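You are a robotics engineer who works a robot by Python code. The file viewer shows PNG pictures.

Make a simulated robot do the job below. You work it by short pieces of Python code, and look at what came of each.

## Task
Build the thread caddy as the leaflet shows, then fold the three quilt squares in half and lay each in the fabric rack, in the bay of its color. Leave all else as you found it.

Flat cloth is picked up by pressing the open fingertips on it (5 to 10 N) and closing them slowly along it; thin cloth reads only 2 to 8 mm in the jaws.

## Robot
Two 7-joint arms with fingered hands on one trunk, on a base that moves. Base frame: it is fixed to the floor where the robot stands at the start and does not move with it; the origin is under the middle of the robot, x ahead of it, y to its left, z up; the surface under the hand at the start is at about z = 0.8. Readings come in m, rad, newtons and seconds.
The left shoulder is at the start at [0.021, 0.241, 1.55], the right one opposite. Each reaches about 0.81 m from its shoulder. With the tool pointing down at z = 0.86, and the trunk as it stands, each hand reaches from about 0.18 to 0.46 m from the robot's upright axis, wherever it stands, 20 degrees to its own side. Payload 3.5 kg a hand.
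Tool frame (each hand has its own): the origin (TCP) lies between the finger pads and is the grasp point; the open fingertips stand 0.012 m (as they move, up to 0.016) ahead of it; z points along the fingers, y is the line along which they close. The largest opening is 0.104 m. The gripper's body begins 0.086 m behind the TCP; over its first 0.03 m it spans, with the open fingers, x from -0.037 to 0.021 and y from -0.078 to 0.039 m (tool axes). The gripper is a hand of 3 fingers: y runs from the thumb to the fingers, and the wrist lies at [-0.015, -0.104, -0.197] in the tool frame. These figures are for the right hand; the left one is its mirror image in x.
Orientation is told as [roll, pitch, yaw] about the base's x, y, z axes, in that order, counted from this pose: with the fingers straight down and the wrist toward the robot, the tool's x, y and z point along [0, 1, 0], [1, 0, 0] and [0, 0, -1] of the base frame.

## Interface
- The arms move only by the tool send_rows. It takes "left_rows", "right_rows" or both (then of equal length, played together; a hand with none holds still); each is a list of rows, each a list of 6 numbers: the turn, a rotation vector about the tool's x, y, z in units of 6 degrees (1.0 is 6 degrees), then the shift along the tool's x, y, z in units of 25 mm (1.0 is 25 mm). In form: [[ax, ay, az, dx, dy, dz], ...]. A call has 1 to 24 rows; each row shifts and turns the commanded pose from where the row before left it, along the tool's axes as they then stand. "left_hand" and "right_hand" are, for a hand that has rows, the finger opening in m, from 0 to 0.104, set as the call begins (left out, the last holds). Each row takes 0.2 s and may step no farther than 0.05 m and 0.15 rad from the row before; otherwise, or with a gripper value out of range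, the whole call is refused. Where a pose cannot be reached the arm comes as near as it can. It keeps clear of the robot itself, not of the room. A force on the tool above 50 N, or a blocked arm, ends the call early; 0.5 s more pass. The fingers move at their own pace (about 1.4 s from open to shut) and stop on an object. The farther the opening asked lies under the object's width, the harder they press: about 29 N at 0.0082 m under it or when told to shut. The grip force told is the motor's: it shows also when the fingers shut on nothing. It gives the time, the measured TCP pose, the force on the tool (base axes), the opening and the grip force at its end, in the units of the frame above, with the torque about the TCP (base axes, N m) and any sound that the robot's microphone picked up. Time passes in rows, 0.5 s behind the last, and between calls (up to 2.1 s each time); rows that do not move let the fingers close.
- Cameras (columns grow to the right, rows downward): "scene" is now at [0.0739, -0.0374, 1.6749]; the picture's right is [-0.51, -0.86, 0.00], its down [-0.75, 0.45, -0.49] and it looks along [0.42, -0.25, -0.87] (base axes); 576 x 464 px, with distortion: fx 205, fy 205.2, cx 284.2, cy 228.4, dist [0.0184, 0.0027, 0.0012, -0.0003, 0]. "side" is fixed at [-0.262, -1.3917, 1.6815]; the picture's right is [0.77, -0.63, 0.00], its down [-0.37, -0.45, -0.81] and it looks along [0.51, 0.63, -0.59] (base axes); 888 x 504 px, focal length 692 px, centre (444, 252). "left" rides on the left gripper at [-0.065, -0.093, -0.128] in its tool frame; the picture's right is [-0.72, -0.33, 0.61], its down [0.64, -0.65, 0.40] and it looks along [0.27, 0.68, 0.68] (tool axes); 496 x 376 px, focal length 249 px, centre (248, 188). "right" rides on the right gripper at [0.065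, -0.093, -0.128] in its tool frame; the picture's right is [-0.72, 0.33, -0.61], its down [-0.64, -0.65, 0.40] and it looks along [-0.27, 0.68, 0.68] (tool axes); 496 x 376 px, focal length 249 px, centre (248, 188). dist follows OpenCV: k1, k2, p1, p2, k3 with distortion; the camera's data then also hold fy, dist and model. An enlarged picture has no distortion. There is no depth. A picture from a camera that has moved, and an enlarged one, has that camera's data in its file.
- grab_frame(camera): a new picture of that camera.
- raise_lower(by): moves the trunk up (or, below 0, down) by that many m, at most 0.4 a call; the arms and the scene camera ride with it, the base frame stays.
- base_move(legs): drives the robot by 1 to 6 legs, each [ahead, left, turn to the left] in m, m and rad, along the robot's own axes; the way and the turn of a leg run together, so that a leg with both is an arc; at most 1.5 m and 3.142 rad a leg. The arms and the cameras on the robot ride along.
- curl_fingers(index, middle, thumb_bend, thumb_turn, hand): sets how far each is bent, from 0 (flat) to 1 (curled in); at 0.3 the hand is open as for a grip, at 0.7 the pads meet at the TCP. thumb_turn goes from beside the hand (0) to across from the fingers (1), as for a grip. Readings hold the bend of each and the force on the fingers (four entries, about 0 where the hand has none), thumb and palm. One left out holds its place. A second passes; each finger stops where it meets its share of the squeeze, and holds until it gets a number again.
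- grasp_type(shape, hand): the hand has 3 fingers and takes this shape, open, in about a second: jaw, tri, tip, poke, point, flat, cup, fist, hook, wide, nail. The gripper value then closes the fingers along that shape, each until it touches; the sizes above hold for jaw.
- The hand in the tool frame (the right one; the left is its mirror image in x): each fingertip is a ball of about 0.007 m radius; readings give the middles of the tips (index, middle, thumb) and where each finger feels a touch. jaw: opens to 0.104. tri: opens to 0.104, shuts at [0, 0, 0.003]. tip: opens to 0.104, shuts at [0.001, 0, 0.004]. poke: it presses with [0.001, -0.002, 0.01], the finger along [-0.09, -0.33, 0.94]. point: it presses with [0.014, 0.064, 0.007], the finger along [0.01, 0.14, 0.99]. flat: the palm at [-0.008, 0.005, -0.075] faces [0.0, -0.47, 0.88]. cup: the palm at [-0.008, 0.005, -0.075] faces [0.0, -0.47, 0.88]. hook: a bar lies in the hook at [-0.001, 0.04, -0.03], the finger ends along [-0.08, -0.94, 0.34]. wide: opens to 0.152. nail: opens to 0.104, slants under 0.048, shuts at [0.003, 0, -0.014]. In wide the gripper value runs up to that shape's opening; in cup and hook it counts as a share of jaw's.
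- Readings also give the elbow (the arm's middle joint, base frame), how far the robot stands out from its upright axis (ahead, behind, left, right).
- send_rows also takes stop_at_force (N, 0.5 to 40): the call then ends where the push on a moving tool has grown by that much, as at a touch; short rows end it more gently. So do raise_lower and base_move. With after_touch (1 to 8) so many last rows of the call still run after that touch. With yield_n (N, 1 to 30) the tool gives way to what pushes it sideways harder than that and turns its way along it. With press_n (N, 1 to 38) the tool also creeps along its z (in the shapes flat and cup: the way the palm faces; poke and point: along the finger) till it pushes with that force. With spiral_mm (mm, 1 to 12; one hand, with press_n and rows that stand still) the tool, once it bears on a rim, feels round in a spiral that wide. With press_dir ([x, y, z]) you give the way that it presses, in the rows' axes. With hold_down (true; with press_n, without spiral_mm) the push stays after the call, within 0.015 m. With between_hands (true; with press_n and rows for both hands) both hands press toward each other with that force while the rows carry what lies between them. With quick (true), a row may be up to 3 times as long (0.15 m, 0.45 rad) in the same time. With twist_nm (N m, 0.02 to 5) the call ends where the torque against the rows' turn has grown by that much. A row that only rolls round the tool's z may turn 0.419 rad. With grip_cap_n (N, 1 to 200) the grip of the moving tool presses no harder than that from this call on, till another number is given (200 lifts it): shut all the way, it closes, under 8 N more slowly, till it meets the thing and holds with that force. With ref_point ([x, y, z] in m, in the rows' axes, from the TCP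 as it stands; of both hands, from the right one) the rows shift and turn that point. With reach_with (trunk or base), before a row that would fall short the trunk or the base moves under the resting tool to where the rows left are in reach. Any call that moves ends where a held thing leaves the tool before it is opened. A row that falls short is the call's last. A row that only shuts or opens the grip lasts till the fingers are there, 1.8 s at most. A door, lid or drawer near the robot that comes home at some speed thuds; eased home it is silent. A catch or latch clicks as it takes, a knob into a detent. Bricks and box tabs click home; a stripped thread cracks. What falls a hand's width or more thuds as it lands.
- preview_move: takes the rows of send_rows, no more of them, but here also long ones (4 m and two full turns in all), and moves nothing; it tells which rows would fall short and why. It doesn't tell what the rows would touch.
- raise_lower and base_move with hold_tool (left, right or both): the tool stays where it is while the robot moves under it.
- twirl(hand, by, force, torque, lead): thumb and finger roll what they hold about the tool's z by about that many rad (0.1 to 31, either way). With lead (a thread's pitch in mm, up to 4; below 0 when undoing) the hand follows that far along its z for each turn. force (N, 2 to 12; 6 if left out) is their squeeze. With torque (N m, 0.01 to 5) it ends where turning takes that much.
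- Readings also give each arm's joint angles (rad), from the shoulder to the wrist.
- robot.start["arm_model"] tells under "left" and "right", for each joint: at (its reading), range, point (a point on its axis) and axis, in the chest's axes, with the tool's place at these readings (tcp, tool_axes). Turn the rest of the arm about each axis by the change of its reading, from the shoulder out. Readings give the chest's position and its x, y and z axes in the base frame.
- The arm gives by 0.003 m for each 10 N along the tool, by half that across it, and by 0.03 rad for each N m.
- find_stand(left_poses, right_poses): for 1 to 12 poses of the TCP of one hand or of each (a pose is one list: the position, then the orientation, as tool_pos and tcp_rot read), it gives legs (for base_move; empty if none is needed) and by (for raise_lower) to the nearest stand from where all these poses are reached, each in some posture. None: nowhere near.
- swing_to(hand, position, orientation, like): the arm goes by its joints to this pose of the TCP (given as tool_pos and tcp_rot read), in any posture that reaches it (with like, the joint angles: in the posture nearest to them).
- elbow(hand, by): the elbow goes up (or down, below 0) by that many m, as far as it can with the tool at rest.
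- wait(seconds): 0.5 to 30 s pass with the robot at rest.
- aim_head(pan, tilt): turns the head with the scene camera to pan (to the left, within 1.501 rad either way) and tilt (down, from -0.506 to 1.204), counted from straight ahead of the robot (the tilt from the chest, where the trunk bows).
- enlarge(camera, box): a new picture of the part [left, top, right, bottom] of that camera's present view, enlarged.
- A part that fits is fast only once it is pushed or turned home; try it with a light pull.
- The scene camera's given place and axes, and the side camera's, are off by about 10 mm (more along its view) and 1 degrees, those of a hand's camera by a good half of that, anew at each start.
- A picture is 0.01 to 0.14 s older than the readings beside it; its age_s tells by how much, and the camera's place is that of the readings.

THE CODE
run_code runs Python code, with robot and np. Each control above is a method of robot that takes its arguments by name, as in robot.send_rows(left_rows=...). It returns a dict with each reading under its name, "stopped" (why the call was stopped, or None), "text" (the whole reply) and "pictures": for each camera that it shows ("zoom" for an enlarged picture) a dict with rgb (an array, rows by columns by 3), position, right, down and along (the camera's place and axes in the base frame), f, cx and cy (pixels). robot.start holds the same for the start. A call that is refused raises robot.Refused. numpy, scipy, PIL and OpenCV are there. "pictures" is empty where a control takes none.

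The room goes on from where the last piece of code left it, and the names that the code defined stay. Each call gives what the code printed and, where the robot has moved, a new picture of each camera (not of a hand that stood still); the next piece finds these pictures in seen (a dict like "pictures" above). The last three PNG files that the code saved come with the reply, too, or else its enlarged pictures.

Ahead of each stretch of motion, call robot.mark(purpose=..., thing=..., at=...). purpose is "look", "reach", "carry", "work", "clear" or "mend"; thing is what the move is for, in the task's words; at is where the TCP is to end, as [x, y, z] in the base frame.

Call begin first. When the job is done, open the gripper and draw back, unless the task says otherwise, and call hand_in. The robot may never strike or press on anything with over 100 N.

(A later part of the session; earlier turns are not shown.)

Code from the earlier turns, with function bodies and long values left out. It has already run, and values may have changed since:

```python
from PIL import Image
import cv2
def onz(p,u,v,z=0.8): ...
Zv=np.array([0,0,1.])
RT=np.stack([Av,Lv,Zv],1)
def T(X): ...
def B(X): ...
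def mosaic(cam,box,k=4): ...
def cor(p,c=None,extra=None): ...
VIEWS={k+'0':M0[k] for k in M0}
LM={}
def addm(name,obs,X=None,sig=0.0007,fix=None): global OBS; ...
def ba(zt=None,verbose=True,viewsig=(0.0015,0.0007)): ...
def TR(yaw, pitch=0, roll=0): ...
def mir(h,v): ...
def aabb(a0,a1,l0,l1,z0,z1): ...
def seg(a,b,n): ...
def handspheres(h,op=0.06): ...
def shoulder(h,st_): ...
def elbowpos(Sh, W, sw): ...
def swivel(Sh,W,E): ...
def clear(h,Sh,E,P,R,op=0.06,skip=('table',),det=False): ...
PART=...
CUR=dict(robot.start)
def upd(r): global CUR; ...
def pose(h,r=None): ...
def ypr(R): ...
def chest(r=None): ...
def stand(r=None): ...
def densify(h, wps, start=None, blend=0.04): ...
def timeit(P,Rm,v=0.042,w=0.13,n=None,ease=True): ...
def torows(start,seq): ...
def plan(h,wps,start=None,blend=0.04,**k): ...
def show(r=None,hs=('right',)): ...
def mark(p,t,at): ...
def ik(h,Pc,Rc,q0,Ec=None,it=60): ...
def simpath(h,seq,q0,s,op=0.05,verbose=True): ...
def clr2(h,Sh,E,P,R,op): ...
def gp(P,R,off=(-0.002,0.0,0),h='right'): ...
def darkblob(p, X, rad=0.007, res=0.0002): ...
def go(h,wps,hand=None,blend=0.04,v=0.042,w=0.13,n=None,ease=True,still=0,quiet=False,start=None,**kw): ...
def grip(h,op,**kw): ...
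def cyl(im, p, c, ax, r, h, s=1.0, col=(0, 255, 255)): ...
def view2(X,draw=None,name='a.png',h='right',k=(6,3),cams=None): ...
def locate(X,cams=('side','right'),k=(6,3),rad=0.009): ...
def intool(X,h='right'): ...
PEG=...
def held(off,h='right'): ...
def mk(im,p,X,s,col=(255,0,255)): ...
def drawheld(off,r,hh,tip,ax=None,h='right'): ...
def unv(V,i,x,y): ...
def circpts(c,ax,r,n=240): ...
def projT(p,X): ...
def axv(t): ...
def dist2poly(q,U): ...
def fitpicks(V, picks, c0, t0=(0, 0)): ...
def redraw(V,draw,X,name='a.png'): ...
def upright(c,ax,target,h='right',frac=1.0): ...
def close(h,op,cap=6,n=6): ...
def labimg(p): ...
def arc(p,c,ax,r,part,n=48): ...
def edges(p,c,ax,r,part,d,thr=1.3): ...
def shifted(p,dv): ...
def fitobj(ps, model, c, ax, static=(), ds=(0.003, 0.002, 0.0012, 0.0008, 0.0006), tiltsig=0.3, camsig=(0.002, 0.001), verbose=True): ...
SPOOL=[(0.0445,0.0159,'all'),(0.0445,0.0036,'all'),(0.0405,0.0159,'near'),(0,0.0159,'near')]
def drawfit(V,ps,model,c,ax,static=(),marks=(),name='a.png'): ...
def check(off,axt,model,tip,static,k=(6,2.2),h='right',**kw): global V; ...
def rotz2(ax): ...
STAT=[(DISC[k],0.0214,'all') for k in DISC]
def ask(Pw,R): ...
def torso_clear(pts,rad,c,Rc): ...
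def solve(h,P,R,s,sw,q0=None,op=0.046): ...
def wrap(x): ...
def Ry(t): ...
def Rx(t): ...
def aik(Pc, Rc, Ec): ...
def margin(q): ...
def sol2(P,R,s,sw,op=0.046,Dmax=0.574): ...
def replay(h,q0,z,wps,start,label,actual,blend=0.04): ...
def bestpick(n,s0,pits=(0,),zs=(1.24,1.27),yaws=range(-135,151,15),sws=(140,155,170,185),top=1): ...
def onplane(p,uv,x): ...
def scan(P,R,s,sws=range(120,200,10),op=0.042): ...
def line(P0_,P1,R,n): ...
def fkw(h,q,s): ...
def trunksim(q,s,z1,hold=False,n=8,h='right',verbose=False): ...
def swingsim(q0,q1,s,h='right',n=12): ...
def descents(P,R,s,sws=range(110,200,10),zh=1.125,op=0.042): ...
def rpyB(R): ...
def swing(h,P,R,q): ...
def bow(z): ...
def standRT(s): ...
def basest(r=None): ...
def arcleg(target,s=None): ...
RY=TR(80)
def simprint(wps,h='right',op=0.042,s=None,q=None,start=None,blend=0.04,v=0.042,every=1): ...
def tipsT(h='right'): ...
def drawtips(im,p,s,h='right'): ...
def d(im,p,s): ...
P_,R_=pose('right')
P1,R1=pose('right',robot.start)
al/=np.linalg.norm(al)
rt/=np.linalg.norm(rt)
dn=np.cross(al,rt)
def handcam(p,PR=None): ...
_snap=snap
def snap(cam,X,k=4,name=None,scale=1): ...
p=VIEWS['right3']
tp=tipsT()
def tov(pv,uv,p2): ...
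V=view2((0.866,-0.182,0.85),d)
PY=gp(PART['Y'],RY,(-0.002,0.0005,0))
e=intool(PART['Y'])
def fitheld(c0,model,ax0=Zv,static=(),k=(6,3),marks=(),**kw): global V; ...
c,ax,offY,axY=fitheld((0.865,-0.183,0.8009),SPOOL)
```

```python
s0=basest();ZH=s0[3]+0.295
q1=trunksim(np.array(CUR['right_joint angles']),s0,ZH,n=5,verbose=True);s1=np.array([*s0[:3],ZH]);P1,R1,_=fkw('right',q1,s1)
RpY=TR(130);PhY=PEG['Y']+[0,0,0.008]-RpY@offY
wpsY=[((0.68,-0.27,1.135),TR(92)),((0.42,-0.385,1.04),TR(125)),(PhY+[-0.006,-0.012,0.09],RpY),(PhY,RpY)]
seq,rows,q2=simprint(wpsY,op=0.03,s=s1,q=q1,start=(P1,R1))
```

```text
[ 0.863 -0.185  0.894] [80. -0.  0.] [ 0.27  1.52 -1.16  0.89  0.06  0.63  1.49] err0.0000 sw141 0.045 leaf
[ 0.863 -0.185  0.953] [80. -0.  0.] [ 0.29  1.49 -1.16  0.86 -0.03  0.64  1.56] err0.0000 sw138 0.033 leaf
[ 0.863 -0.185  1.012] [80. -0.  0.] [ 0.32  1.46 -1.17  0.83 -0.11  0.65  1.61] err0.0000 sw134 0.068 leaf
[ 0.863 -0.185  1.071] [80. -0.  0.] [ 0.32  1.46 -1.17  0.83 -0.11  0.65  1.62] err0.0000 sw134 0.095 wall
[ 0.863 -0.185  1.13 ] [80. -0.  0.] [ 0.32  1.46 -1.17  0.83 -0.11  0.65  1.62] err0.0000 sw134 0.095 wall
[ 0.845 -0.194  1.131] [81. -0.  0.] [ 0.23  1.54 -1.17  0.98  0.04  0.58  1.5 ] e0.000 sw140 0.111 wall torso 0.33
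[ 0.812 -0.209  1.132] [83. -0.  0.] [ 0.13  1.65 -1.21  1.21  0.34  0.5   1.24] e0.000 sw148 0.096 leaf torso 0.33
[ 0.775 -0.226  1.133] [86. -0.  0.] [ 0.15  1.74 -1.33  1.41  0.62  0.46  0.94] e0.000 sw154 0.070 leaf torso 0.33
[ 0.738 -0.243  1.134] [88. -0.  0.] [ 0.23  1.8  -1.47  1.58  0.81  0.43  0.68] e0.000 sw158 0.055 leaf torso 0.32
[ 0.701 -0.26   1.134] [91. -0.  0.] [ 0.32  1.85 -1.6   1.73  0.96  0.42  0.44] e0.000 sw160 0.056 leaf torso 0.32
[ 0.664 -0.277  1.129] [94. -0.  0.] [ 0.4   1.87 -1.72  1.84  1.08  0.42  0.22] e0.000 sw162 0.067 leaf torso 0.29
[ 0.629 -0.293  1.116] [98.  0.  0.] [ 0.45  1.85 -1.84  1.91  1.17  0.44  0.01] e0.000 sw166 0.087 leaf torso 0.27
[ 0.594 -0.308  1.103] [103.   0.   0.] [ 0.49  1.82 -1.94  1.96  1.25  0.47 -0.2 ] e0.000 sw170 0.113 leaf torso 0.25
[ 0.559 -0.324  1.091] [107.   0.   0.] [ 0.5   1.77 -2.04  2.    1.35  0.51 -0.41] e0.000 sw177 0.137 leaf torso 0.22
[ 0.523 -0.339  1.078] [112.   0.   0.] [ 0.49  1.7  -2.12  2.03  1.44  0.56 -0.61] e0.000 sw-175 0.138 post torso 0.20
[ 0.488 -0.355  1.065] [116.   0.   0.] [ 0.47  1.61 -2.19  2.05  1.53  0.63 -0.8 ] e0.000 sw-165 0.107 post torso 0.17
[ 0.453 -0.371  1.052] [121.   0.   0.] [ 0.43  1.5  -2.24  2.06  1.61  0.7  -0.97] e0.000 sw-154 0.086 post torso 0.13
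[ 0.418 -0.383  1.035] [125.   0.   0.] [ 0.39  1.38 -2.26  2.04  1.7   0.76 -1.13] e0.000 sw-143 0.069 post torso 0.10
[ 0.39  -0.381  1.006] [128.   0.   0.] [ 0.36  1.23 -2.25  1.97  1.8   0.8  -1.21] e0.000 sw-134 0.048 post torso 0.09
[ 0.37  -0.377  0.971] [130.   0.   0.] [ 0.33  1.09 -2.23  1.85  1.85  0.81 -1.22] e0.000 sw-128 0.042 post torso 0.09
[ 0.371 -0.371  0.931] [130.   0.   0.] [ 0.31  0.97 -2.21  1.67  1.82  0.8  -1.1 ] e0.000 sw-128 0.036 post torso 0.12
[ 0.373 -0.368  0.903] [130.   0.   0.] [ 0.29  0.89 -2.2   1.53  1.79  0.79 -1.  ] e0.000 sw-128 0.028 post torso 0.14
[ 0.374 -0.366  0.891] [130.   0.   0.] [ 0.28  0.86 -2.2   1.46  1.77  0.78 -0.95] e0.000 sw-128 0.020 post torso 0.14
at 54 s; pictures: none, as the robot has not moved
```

```python
mark('carry','yellow spool',PhY-[0,0,0.04])
r=upd(robot.raise_lower(by=0.295));show(r)
if r['stopped'] is None and pose('right')[0][2]>1.12:
    seq,rows,q2=simprint(wpsY,op=0.03,every=4);pv=robot.preview_move(right_rows=rows)['text'];print(pv[:200])
    if pv.startswith('every'):
        go('right',wpsY)
        c,ax=check(offY,axY,SPOOL,PEG['Y'],STAT)
```

```text
t 58.5 stopped None stand [ 0.112  -0.3338 79.4481  1.5412]
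right P [ 0.8633 -0.1848  1.1295] ypr [79.8 -0.1  0.2] F [-0.6  0.3  0.4] op 0.0252 grip 3.4 
   q [0.192, 1.445, -0.998, 0.819, -0.18, 0.654, 1.644] E [ 0.6519 -0.385   1.4823] sw 132 D 0.556 clr (np.float64(0.09492702540039959), 'wall')
   fingers [1.2, 2.6, 0.1, 0.0, 3.6, 0.1] [[0.0056, 0.0183, 0.0034], [-0.0109, 0.0183, 0.0041], [0.0, -0.0213, 0.0022]]
{'right_touch': [[0.003, 0.0135, 0.0044], [-0.0096, 0.0125, 0.0045], [-0.0012, -0.0146, 0.0032]]}
[ 0.845 -0.193  1.13 ] [81. -0.  0.] [ 0.07  1.53 -0.99  0.97 -0.    0.58  1.53] e0.000 sw138 0.111 wall torso 0.33
[ 0.701 -0.26   1.134] [91. -0.  0.] [ 0.16  1.85 -1.49  1.73  1.05  0.46  0.39] e0.000 sw163 0.056 leaf torso 0.32
[ 0.559 -0.324  1.091] [107.   0.   0.] [ 0.27  1.75 -1.84  2.    1.39  0.56 -0.43] e0.000 sw-179 0.137 leaf torso 0.23
[ 0.418 -0.383  1.035] [125.   0.   0.] [ 0.16  1.4  -2.01  2.04  1.68  0.71 -1.13] e0.000 sw-146 0.069 post torso 0.10
[ 0.373 -0.368  0.903] [130.   0.   0.] [ 0.14  0.94 -1.97  1.53  1.7   0.68 -1.03] e0.000 sw-137 0.028 post torso 0.14
[ 0.374 -0.366  0.891] [130.   0.   0.] [ 0.14  0.91 -1.97  1.46  1.68  0.68 -0.98] e0.000 sw-137 0.020 post torso 0.14
every row is in reach
right fingertips at the last pose, as now bent (base frame): [[0.079, -0.499, 0.888], [0.096, -0.499, 0.888], [0.088, -0.538, 0.889]]
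t 62.6 stopped None stand [ 0.1121 -0.3338 79.4481  1.5415]
right P [ 0.3715 -0.3669  0.8933] ypr [130.2   0.1   0.3] F [-0.5  0.5 -0.1] op 0.0252 grip 0.9 
   q [0.141, 0.913, -1.979, 1.477, 1.688, 0.675, -0.99] E [ 0.5769 -0.3822  1.3347] sw -137 D 0.468 clr (np.float64(0.02295395020214976), 'post')
   fingers [0.0, 1.4, 0.0, 0.1, 1.4, 0.0] [[0.0058, 0.0203, 0.0041], [-0.0109, 0.0183, 0.0041], [0.0009, -0.0222, 0.0028]]
{'right_touch': [None, [-0.0099, 0.0126, 0.0045], [-0.0001, -0.0151, 0.0033]], "right joints allow a turn about the tool's z of": [3.665, -1.222]}
   miss mm [-2.6 -0.8  2.5]
inliers [(80, 87), (124, 124), (98, 102), (70, 72)] dv [ 0.      0.0001 -0.      0.     -0.     -0.     -0.0016  0.0039  0.      0.0002  0.0006 -0.0009]
foot - tip mm [ 2.4 -1.5 10.3] tilt deg [-3.  -1.8]  (by readings [-2.8 -1.  10.5] )
at 63 s; pictures: scene, right, left, side, a.png
```

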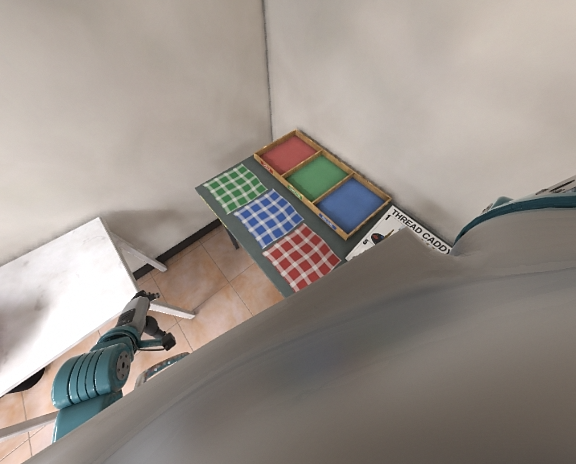

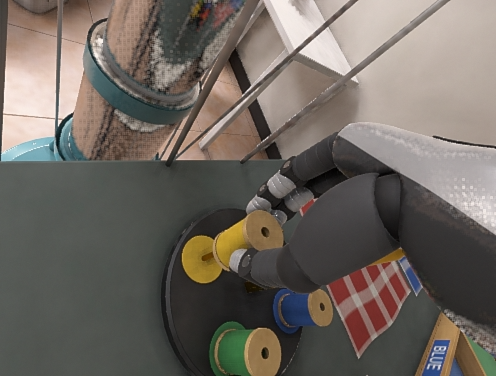

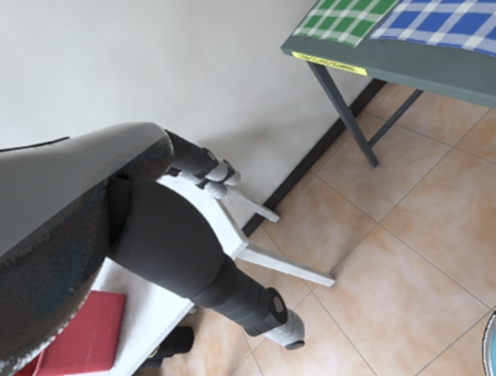

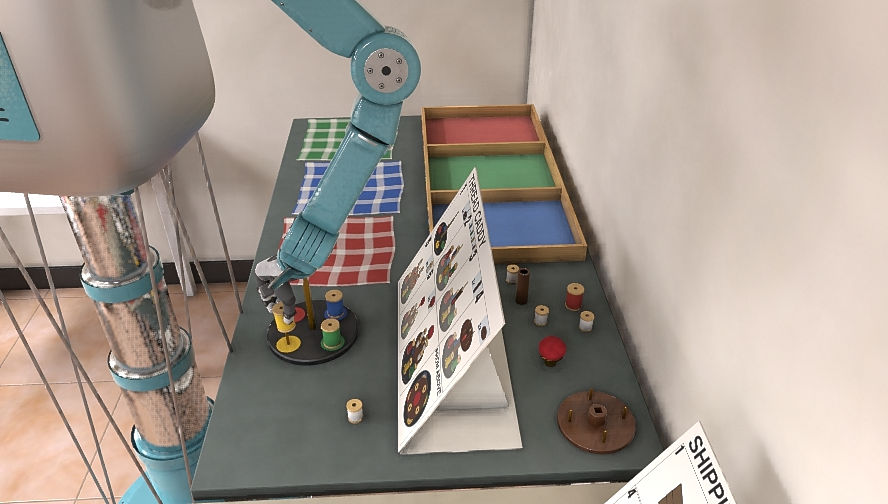

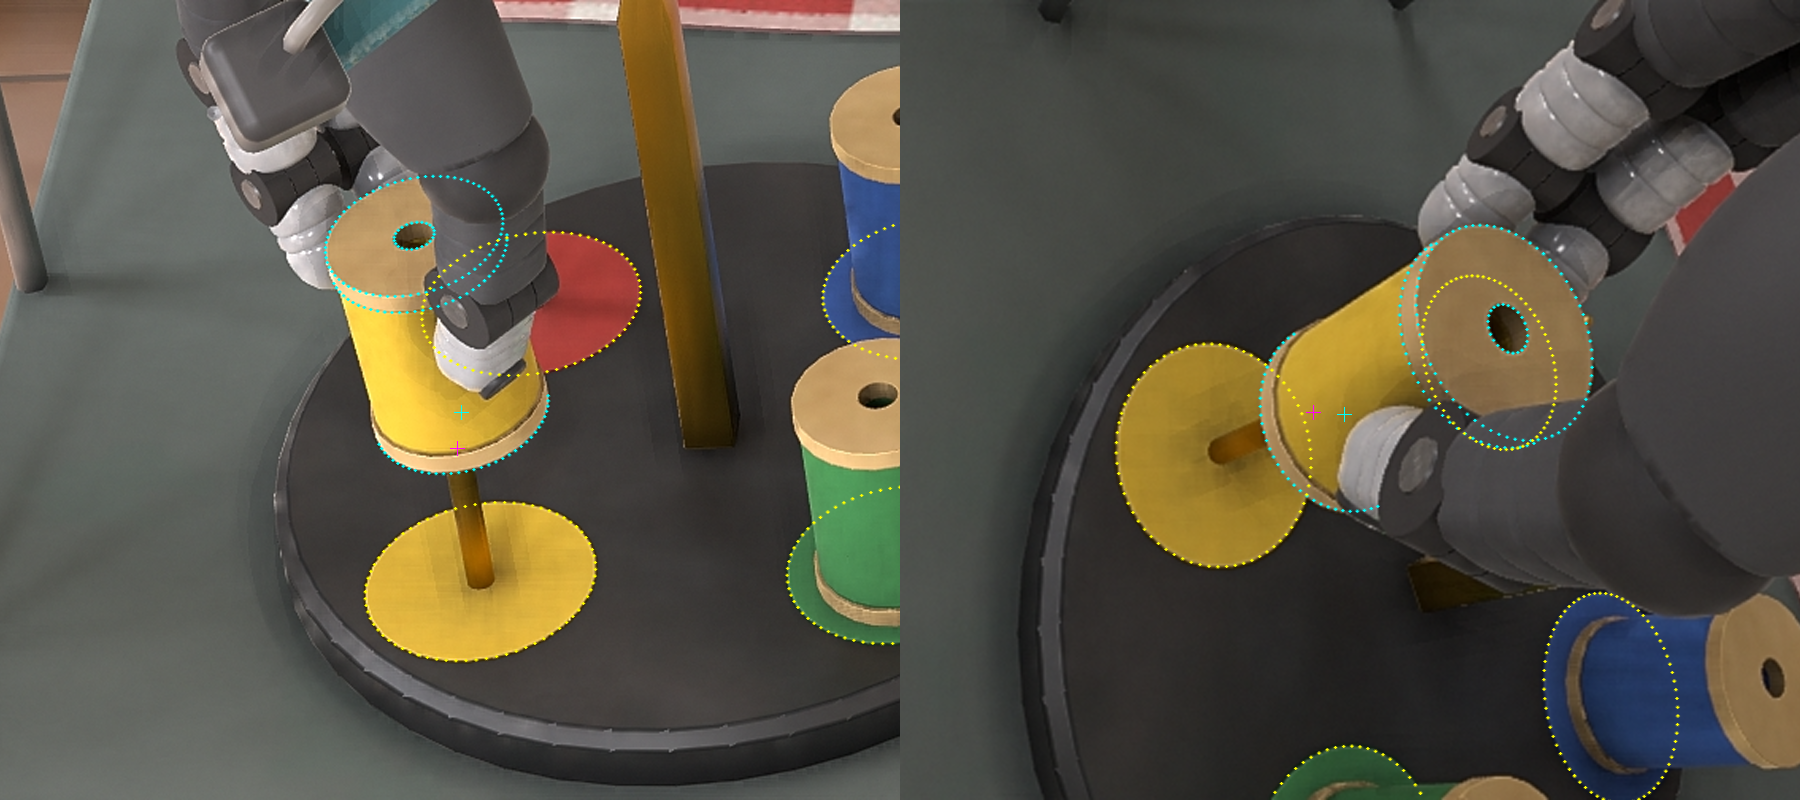

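```python
print('rod at table',T(onz(V[0][0],*unv(V,0,31,283),0.801)),[T(onz(V[1][0],*unv(V,1,*q),0.801)) for q in((1050,15),(1403,2))])
offY=intool(c);axY=pose('right')[1].T@ax
Pt,Rt=upright(c,ax,PEG['Y']+[0,0,0.003])
go('right',[(Pt,Rt)],n=3)
c,ax=check(offY,axY,SPOOL,PEG['Y'],STAT)
```

```text
rod at table [ 0.2682 -0.2575  0.801 ] [array([ 0.2698, -0.365 ,  0.801 ]), array([ 0.2679, -0.2566,  0.801 ])]
t 63.5 stopped None stand [ 0.112  -0.3338 79.4481  1.5415]
right P [ 0.3728 -0.3647  0.8863] ypr [130.3  -0.5   3.3] F [-0.2 -0.4 -0.8] op 0.0252 grip 0.8 
   q [0.169, 0.894, -2.004, 1.414, 1.59, 0.642, -0.829] E [ 0.5735 -0.3745  1.3326] sw -141 D 0.478 clr (np.float64(0.013330751527880925), 'post')
   fingers [0.1, 1.4, 0.1, 0.1, 1.4, 0.0] [[0.0058, 0.0203, 0.0041], [-0.0109, 0.0183, 0.0041], [0.0009, -0.0222, 0.0028]]
{'right_touch': [None, [-0.01, 0.0136, 0.0037], [-0.0012, -0.0155, 0.003]], "right joints allow a turn about the tool's z of": [3.491, -1.222]}
   miss mm [ 1.8 -0.5  0.1]
inliers [(75, 88), (120, 120), (105, 107), (57, 62)] dv [ 0.      0.0001 -0.      0.     -0.     -0.     -0.0006  0.0023  0.002  -0.0006  0.0004 -0.0009]
foot - tip mm [ 1.4 -1.2  2.5] tilt deg [-0.5 -0. ]  (by readings [ 2.  -0.3  3.1] )
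at 63 s; pictures: scene, right, side, a.png
```

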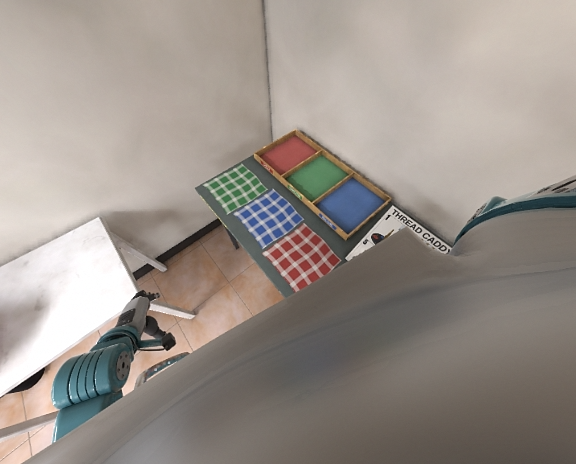

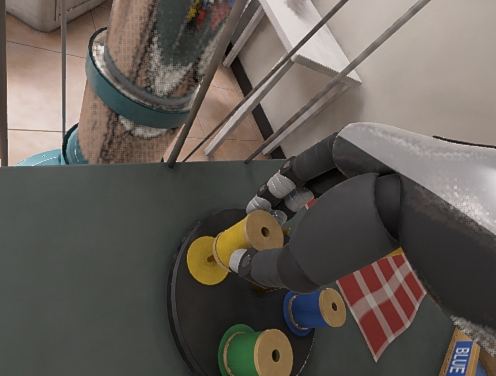

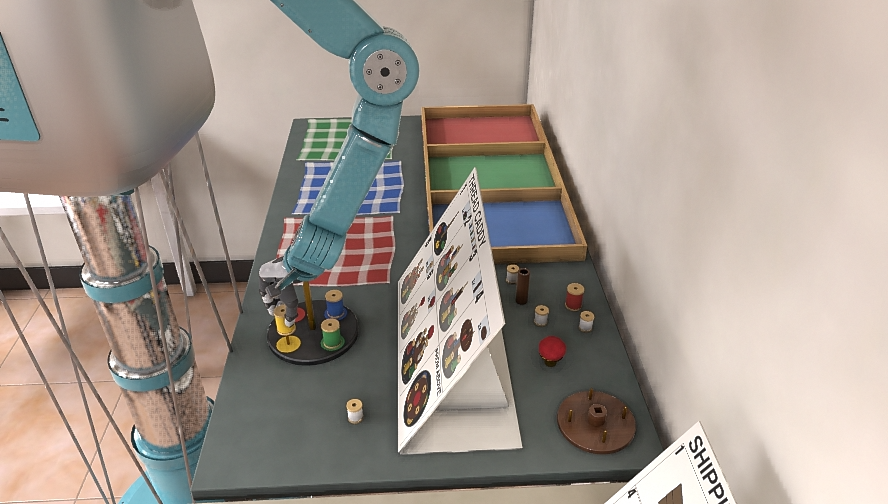

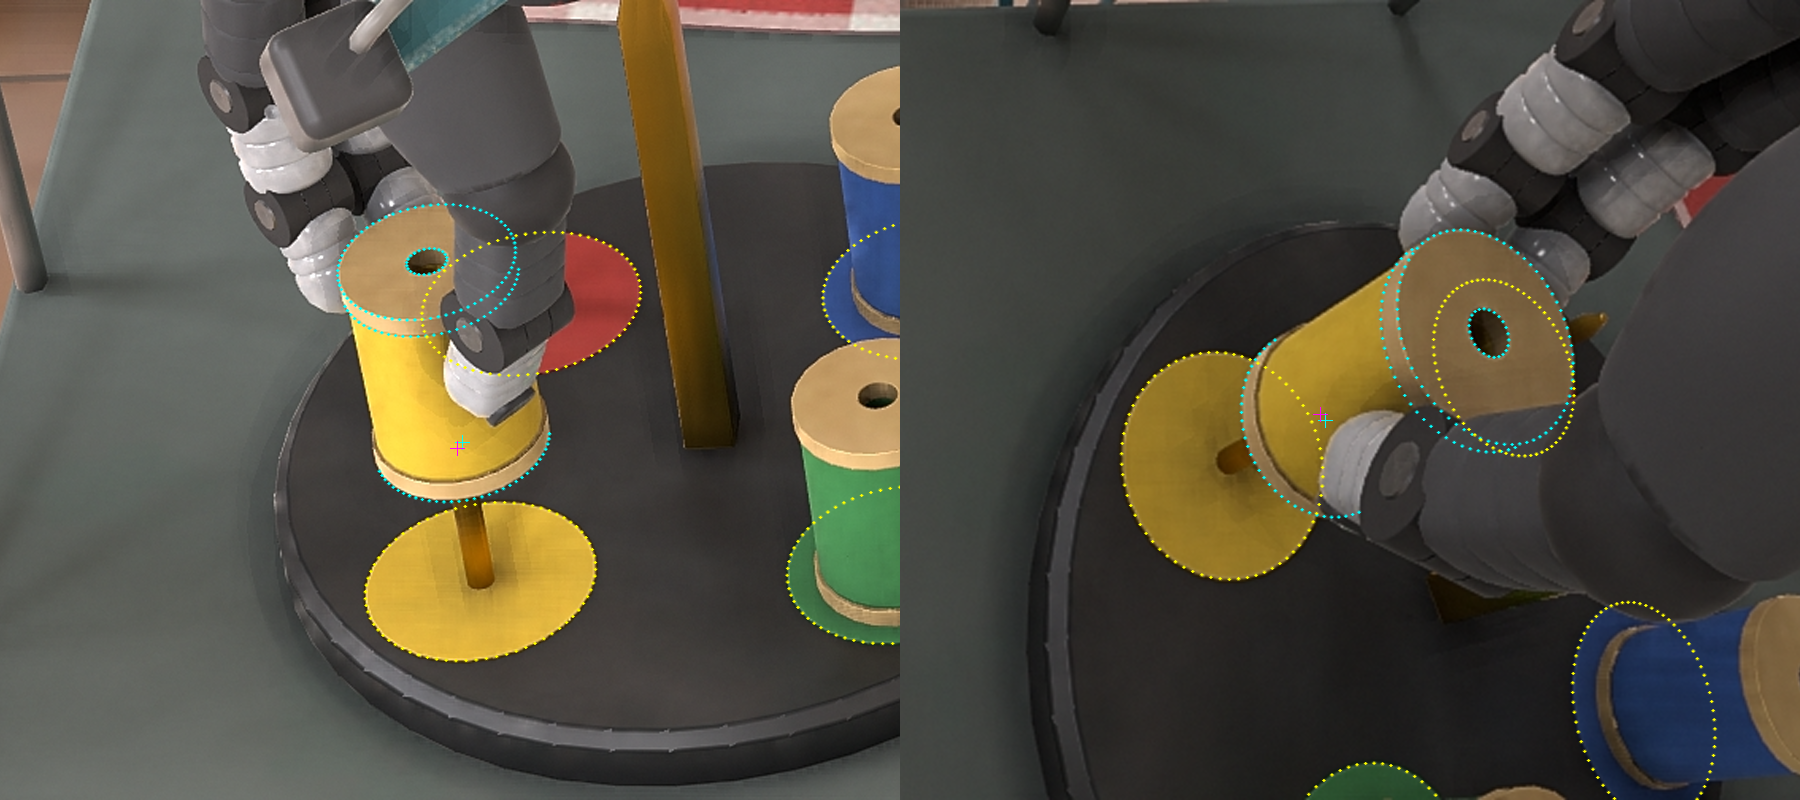

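```python
def seat(c,tip,zend,h='right',force=4,first=0.001,extra=0.0):
    P,R=pose(h);d=np.array(tip)-c;dz=c[2]-zend+extra
    seq=[(P+[d[0],d[1],-min(first,max(0,c[2]-tip[2]-0.002))],R)]
    n=max(3,int(np.ceil(dz/0.008)));z0=seq[0][0][2]
    seq+=[(np.array([P[0]+d[0],P[1]+d[1],z]),R) for z in np.linspace(z0,P[2]-dz,n+1)[1:]]
    r=upd(robot.send_rows(**{h+'_rows':torows((P,R),seq)},stop_at_force=force));show(r,(h,));print('   short by mm',round((pose(h)[0][2]-seq[-1][0][2])*1e3,1));return r
r=seat(c,PEG['Y'],0.8135)
c,ax,_,_=fitheld((*PEG['Y'][:2],0.8135),SPOOL,static=STAT,k=(6,2.2))
```

```text
t 65.6 stopped None stand [ 0.112  -0.3338 79.4481  1.5415]
right P [ 0.3724 -0.3648  0.8489] ypr [130.2  -0.6   3.3] F [ 0.3 -0.1 -0.1] op 0.0239 grip 0.4 
   q [0.161, 0.757, -2.046, 1.185, 1.52, 0.675, -0.658] E [ 0.5426 -0.3699  1.3054] sw -137 D 0.514 clr (np.float64(0.010047417481867677), 'post')
   fingers [0.0, 1.2, 0.0, 0.0, 1.0, 0.0] [[0.0058, 0.0203, 0.0041], [-0.0109, 0.0183, 0.0041], [0.0005, -0.022, 0.0043]]
{'right_touch': [None, [-0.0102, 0.0131, 0.0041], [-0.0016, -0.0155, 0.0029]], "right joints allow a turn about the tool's z of": [3.491, -4.189]}
   short by mm -0.9
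inliers [(83, 89), (105, 106), (88, 91), (47, 49)] dv [ 0.0001  0.0001  0.      0.     -0.     -0.     -0.0021  0.0014  0.002   0.0012 -0.0009 -0.0005]
foot [ 0.3731 -0.362   0.8133] tilt [ 1.8 -0.7] in tool [-0.0043  0.0013  0.0354]
at 66 s; pictures: scene, right, side, a.png
```

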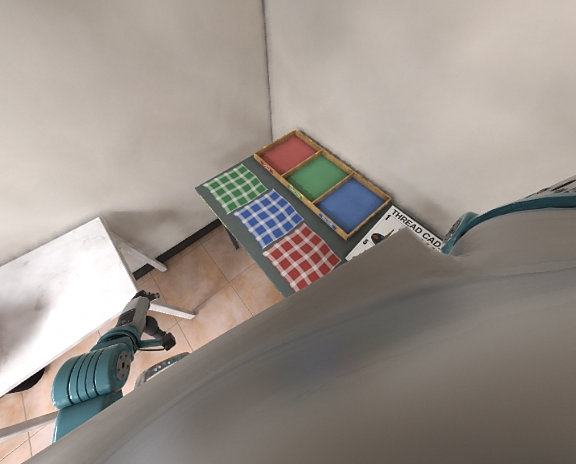

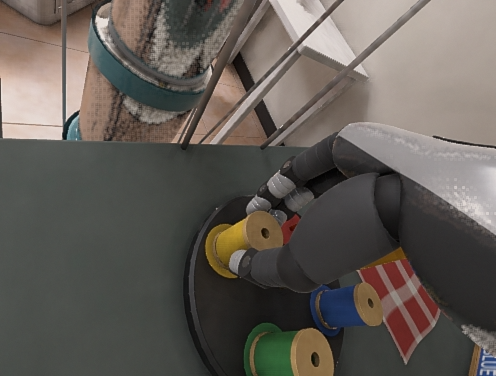

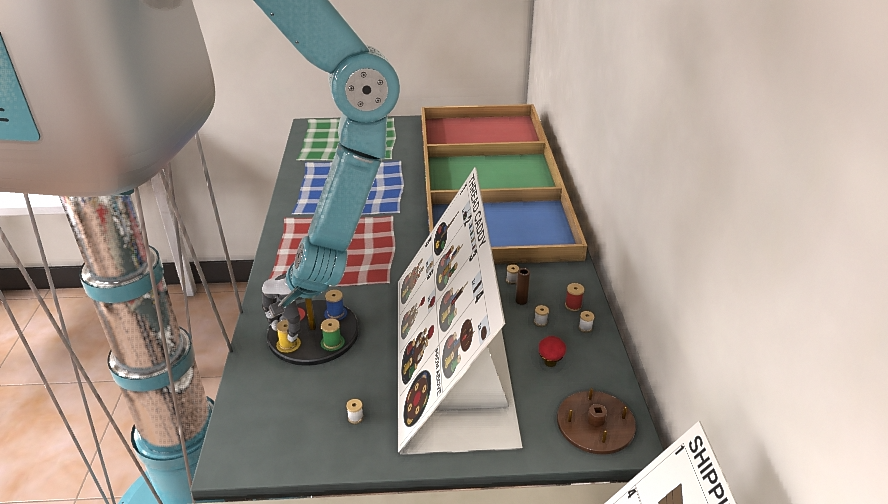

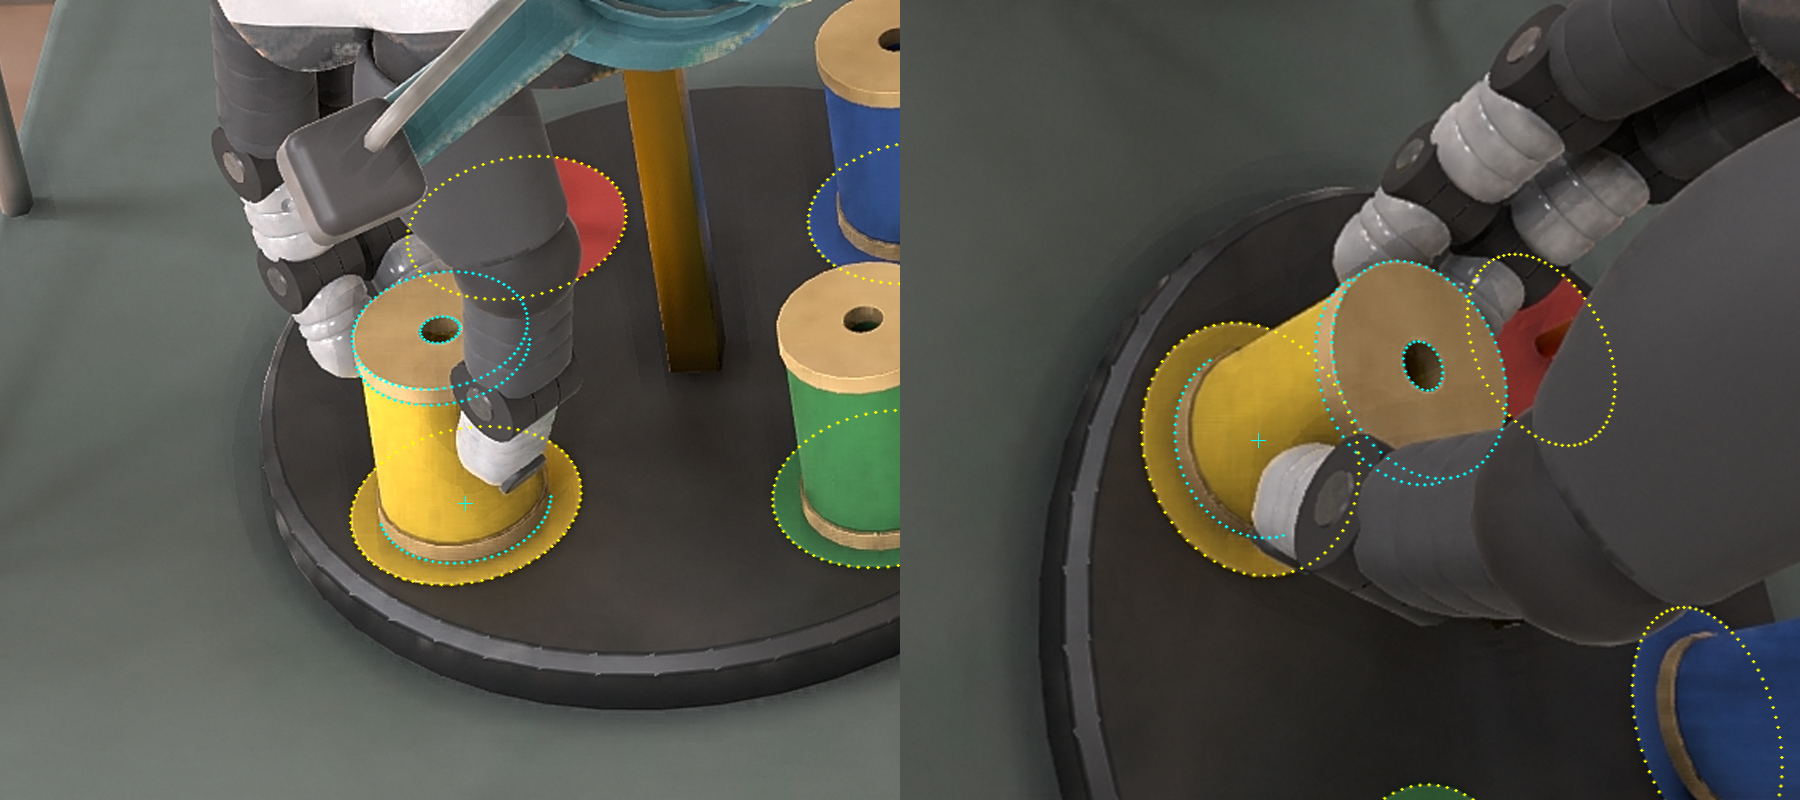

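```python
o=locate((0.9106,-0.273,0.8454),cams=('side',));PART['R']=(*o[0][:2],0.835)
RR=TR(60);PR_=gp(PART['R'],RR,(-0.002,0.0005,0));P_,R_=pose('right');s0=basest();ZL=1.235
zh=0.872+(s0[3]-ZL)
wps=[(P_+[-0.003,-0.003,0.05],R_),((0.375,-0.38,1.02),TR(125)),((0.66,-0.32,1.15),TR(85)),((PR_[0],PR_[1],zh),RR)]
seq,rows,q1=simprint(wps,op=0.044,every=2)
q2=trunksim(q1,s0,ZL,n=6,verbose=True);s2=np.array([*s0[:3],ZL]);P2,R2,_=fkw('right',q2,s2)
simprint([(PR_,RR)],op=0.044,s=s2,q=q2,start=(P2,R2));print(len(rows),robot.preview_move(right_rows=rows)['text'][:200])
```

```text
side [ 0.9101 -0.2744  0.8454] dia 0.0073
[ 0.371 -0.366  0.869] [130.  -1.   3.] [ 0.17  0.83 -2.03  1.31  1.56  0.66 -0.76] e0.000 sw-138 0.012 post torso 0.16
[ 0.372 -0.372  0.945] [128.  -0.   2.] [ 0.16  1.07 -1.99  1.72  1.75  0.68 -1.1 ] e0.000 sw-138 0.040 post torso 0.11
[ 0.385 -0.378  1.022] [124.  -0.   0.] [ 0.14  1.29 -2.    2.04  1.83  0.77 -1.27] e0.000 sw-137 0.060 post torso 0.08
[ 0.456 -0.363  1.057] [114.   0.   0.] [ 0.18  1.51 -1.98  2.09  1.7   0.75 -0.97] e0.000 sw-155 0.088 post torso 0.14
[ 0.527 -0.348  1.09 ] [104.   0.   0.] [ 0.22  1.71 -1.93  2.08  1.58  0.7  -0.63] e0.000 sw-168 0.151 post torso 0.20
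[ 0.599 -0.333  1.122] [94.  0.  0.] [ 0.25  1.87 -1.85  2.02  1.47  0.63 -0.28] e0.000 sw-178 0.115 leaf torso 0.24
[ 0.673 -0.318  1.151] [84.  0.  0.] [ 0.24  1.95 -1.74  1.91  1.36  0.57  0.09] e0.000 sw174 0.079 leaf torso 0.29
[ 0.751 -0.303  1.16 ] [76.  0.  0.] [ 0.17  1.92 -1.6   1.67  1.2   0.54  0.49] e0.000 sw170 0.084 leaf torso 0.32
[ 0.83  -0.288  1.169] [68.  0.  0.] [ 0.04  1.85 -1.42  1.37  0.99  0.54  0.92] e0.000 sw168 0.129 leaf torso 0.32
[ 0.896 -0.276  1.177] [61.  0.  0.] [-0.14  1.73 -1.16  1.02  0.67  0.57  1.38] e0.000 sw164 0.064 wall torso 0.33
[ 0.908 -0.274  1.178] [60.  0.  0.] [-0.17  1.69 -1.09  0.94  0.57  0.58  1.48] e0.000 sw162 0.052 wall torso 0.33
[ 0.908 -0.274  1.127] [60. -0. -0.] [-0.17  1.69 -1.09  0.94  0.57  0.58  1.48] err0.0000 sw162 0.050 wall
[ 0.908 -0.274  1.076] [60. -0. -0.] [-0.17  1.69 -1.09  0.94  0.57  0.58  1.48] err0.0000 sw162 0.050 wall
[ 0.908 -0.274  1.025] [60. -0. -0.] [-0.16  1.7  -1.13  0.95  0.63  0.6   1.44] err0.0000 sw164 0.050 wall
[ 0.908 -0.274  0.974] [60. -0. -0.] [-0.13  1.72 -1.17  0.97  0.7   0.62  1.39] err0.0000 sw167 0.050 wall
[ 0.908 -0.274  0.923] [60. -0. -0.] [-0.11  1.73 -1.21  0.98  0.77  0.64  1.34] err0.0000 sw170 0.050 wall
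[ 0.908 -0.274  0.872] [60. -0. -0.] [-0.1   1.73 -1.25  0.99  0.83  0.66  1.3 ] err0.0000 sw172 0.050 wall
[ 0.908 -0.274  0.862] [60. -0. -0.] [-0.1   1.7  -1.23  0.96  0.81  0.66  1.3 ] e0.000 sw171 0.051 leaf torso 0.33
[ 0.908 -0.274  0.841] [60. -0. -0.] [-0.1   1.63 -1.19  0.89  0.75  0.65  1.32] e0.000 sw169 0.036 leaf torso 0.33
[ 0.908 -0.274  0.835] [60.  0.  0.] [-0.09  1.61 -1.18  0.87  0.73  0.64  1.33] e0.000 sw168 0.031 leaf torso 0.33
20 every row is in reach
right fingertips at the last pose, as now bent (base frame): [[0.59, -0.741, 1.173], [0.595, -0.758, 1.173], [0.554, -0.764, 1.174]]
at 66 s; pictures: scene, side, 317_zoom.png
```

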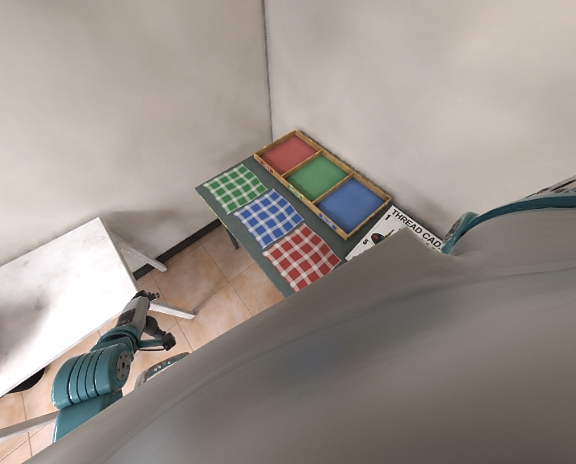

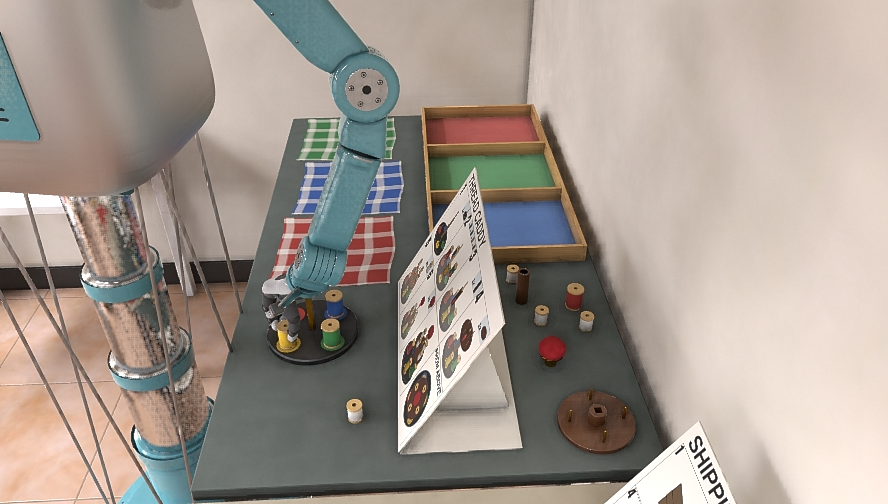

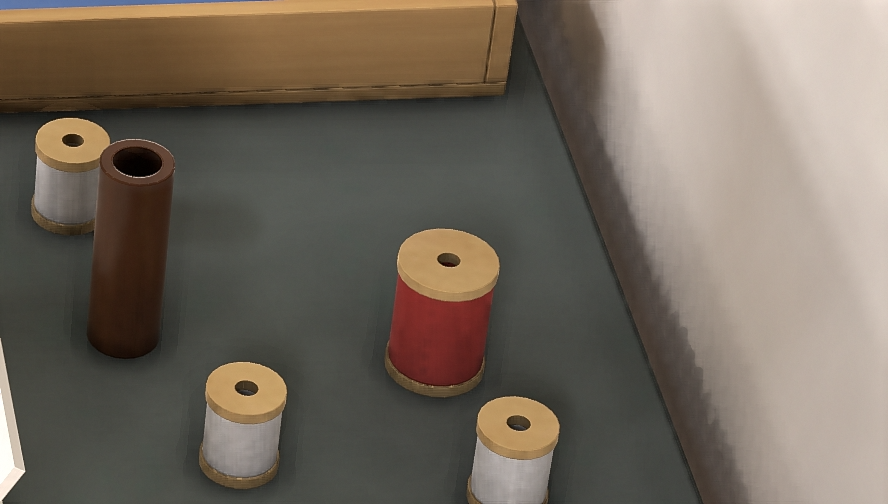

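```python
mark('clear','yellow spool',P_)
grip('right',0.044)
mark('reach','red spool',PR_)
go('right',wps)
q2=trunksim(np.array(CUR['right_joint angles']),basest(),ZL,n=4);_,_,pts=fkw('right',q2,(*basest()[:3],ZL));sw=swivel(pts[1],pts[5],pts[3]);print('sw',sw)
if abs(sw)>145:
    r=upd(robot.raise_lower(by=ZL-basest()[3]));show(r)
    o=locate((*PART['R'][:2],0.8454),cams=('right',));print(intool(o[0]),intool(PART['R']))
```

```text
t 67.0 stopped None stand [ 0.112  -0.3338 79.4481  1.5415]
right P [ 0.3726 -0.3648  0.8489] ypr [130.2  -0.6   3.3] F [0.4 0.1 0.3] op 0.041 grip 0.0 
   q [0.161, 0.759, -2.046, 1.187, 1.52, 0.675, -0.66] E [ 0.5426 -0.3699  1.3054] sw -137 D 0.514 clr (np.float64(0.009939461196006642), 'post')
   fingers [0.0, 0.0, 0.0, 0.0, 0.0, 0.0] [[0.0064, 0.0285, 0.0041], [-0.011, 0.0288, 0.0037], [0.0, -0.0303, 0.0043]]
{'left_mean force': [-0.2, 0.13, 0.07], 'right_mean force': [0.13, -0.04, 0.21], "right joints allow a turn about the tool's z of": [3.491, -4.189]}
t 71.4 stopped None stand [ 0.1137 -0.3327 79.4481  1.5395]
right P [ 0.9082 -0.273   1.1773] ypr [59.9  0.2  0.1] F [ 0.2  0.5 -0.4] op 0.041 grip 0.0 
   q [-0.183, 1.698, -1.079, 0.944, 0.55, 0.581, 1.497] E [ 0.6545 -0.398   1.5496] sw 162 D 0.542 clr (np.float64(0.05203757348527151), 'wall')
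   fingers [0.0, 0.0, 0.0, 0.0, 0.0, 0.0] [[0.0064, 0.0285, 0.0041], [-0.011, 0.0288, 0.0037], [0.0, -0.0303, 0.0043]]
{"right joints allow a turn about the tool's z of": [2.443, -0.175]}
   miss mm [ 0.1  0.8 -1.2]
sw 172.58326573025826
t 75.5 stopped None stand [ 0.1193 -0.2987 79.4479  1.2362]
right P [ 0.9079 -0.274   0.8731] ypr [60.   0.6  0. ] F [-0.6 -0.5  0.2] op 0.041 grip 0.1 
   q [-0.061, 1.728, -1.264, 0.977, 0.789, 0.658, 1.326] E [ 0.6599 -0.3675  1.2524] sw 171 D 0.538 clr (np.float64(0.05229734395868148), 'wall')
   fingers [0.0, 0.0, 0.0, 0.0, 0.1, 0.1] [[0.0064, 0.0285, 0.0041], [-0.011, 0.0288, 0.0037], [0.0, -0.0303, 0.0043]]
right [ 0.9093 -0.2752  0.8454] dia 0.0073
[-0.0018 -0.0001  0.0277] [-0.002   0.0011  0.0381]
at 75 s; pictures: scene, right, left, side, 324_zoom.png
```

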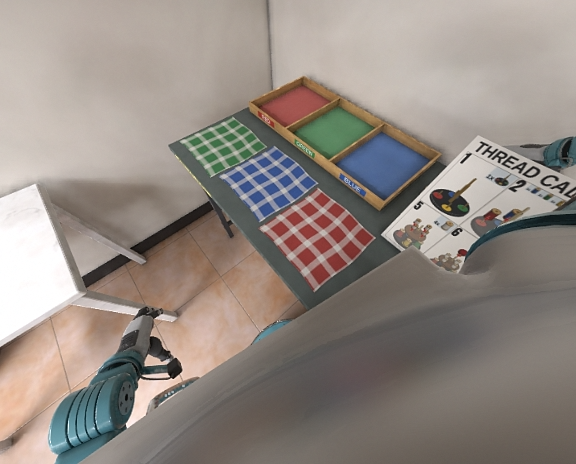

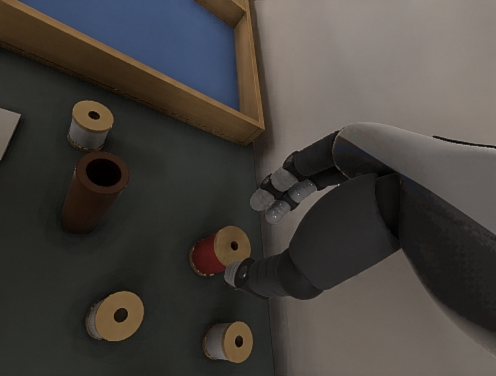

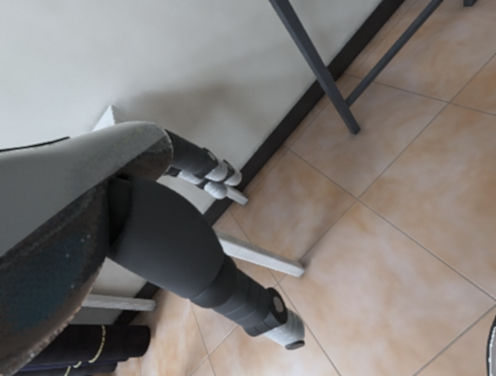

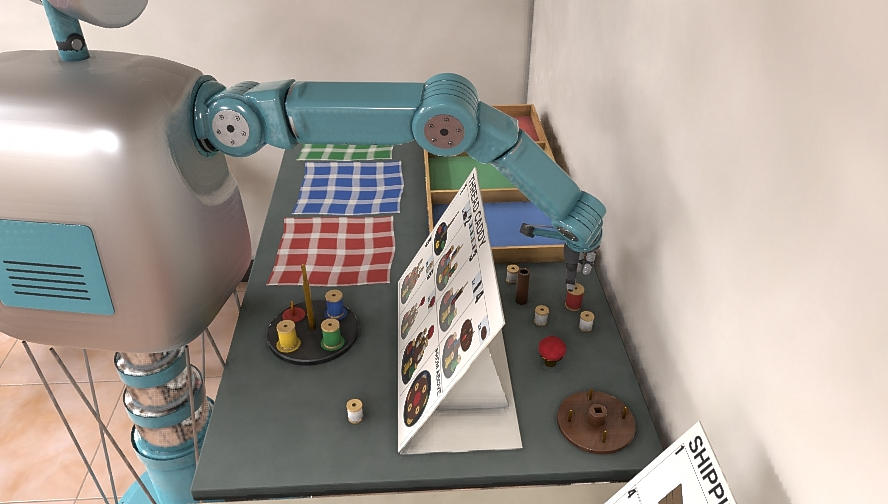

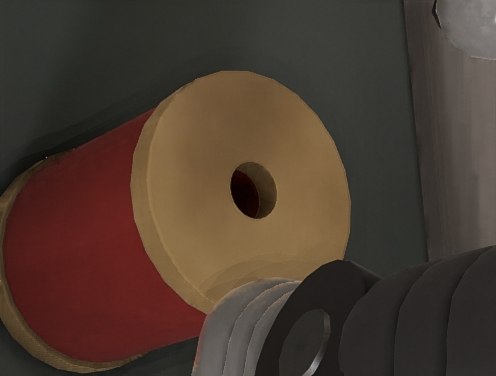

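```python
P_,R_=pose('right');PR_=gp((0.9096,-0.2749,0.835),RR,(-0.002,0.0005,0))
go('right',[(PR_+[0,0,0.02],RR),(PR_,RR)],v=0.014,blend=0.008)
e=intool((0.9096,-0.2749,0.835));print('spool in tool',e)
if abs(e[0]+0.002)<0.0022 and abs(e[1])<0.003: close('right',0.0235)
c,ax,offR,axR=fitheld((0.9096,-0.2749,0.8009),SPOOL)
def floorview(p,z=0.0,a0=0.4,l0=0.9,wa=1.6,wl=2.0,res=0.002):
    A,L=np.meshgrid(a0-np.arange(int(wa/res))*res,l0-np.arange(int(wl/res))*res,indexing='ij')
    X=np.stack([A,L,np.full_like(A,z)],-1)@RT.T-p['position'];d=X@p['along'];x=X@p['right']/d;y=X@p['down']/d
    if 'dist' in p:
        r2=x*x+y*y;s=1+p['dist'][0]*r2+p['dist'][1]*r2*r2;x,y=x*s,y*s
    u=np.where(d>0.05,p['cx']+p['f']*x,-1).astype(np.float32);v=(p['cy']+p['f']*y).astype(np.float32)
    im=cv2.remap(p['rgb'],u,v,cv2.INTER_LINEAR)
    for a in np.arange(-1.2,0.41,0.2): cv2.line(im,(0,int((a0-a)/res)),(im.shape[1],int((a0-a)/res)),(0,255,255),1);cv2.putText(im,'%.1f'%a,(2,int((a0-a)/res)-2),0,0.5,(0,0,255),1)
    for l in np.arange(-1.0,0.9,0.2): cv2.line(im,(int((l0-l)/res),0),(int((l0-l)/res),im.shape[0]),(0,255,255),1);cv2.putText(im,'%.1f'%l,(int((l0-l)/res),12),0,0.5,(0,0,255),1)
    return im
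sc=cor(dict(robot.grab_frame(camera='scene')['pictures']['scene'],cam='scene'));sd=cor(dict(robot.grab_frame(camera='side')['pictures']['side'],cam='side'))
Image.fromarray(np.hstack([floorview(sc,wl=1.8),floorview(sd,wl=1.8)])).save('b.png')
print('white table corner',T(onz(sc,86,291,0.77)),T(onz(sc,0,345,0.77)))
```

```text
t 76.7 stopped None stand [ 0.1193 -0.2985 79.4479  1.2362]
right P [ 0.9091 -0.2726  0.8343] ypr [60.1 -0.5 -0.2] F [0.7 0.1 0.4] op 0.041 grip 0.1 
   q [-0.047, 1.599, -1.227, 0.862, 0.745, 0.646, 1.311] E [ 0.659  -0.3705  1.2176] sw 169 D 0.551 clr (np.float64(0.03121876011333221), 'leaf')
   fingers [0.1, 0.0, 0.0, 0.0, 0.0, 0.0] [[0.0064, 0.0285, 0.0041], [-0.011, 0.0288, 0.0037], [0.0, -0.0303, 0.0043]]
{"right joints allow a turn about the tool's z of": [0.524, -0.175]}
   miss mm [ 1.4  1.7 -0.7]
spool in tool [-0.0016 -0.0017 -0.0007]
t 78.6 stopped None stand [ 0.1193 -0.2985 79.4518  1.2362]
right P [ 0.9089 -0.2728  0.8341] ypr [60.  -0.3 -0.2] F [-0.2  0.7  0.1] op 0.0248 grip 6.4 
   q [-0.047, 1.599, -1.227, 0.862, 0.747, 0.646, 1.311] E [ 0.659  -0.3705  1.2176] sw 169 D 0.55 clr (np.float64(0.031242760669706084), 'leaf')
   fingers [2.7, 1.8, 0.1, 0.0, 4.5, 0.0] [[0.0062, 0.0192, 0.0038], [-0.0109, 0.02, 0.004], [0.0004, -0.0188, 0.0034]]
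{'left_mean force': [-0.08, 0.07, 0.11], 'right_mean force': [-0.02, 0.03, 0.11], 'right_touch': [[0.004, 0.014, 0.0039], [-0.0093, 0.0154, 0.0032], [-0.0016, -0.0139, 0.0031]], "right joints allow a turn about the tool's z of": [0.524, -0.175]}
inliers [(65, 78), (0, 0), (103, 105), (0, 0)] dv [-0.      0.      0.      0.      0.     -0.      0.0021  0.0005  0.0006 -0.0007 -0.0011  0.0005]
foot [ 0.9123 -0.2723  0.8001] tilt [0.2 2.3] in tool [-0.0026  0.0019  0.034 ]
white table corner [-0.1594  0.2374  0.77  ] [-0.3429  0.2342  0.77  ]
at 79 s; pictures: scene, right, side, a.png, b.png
```

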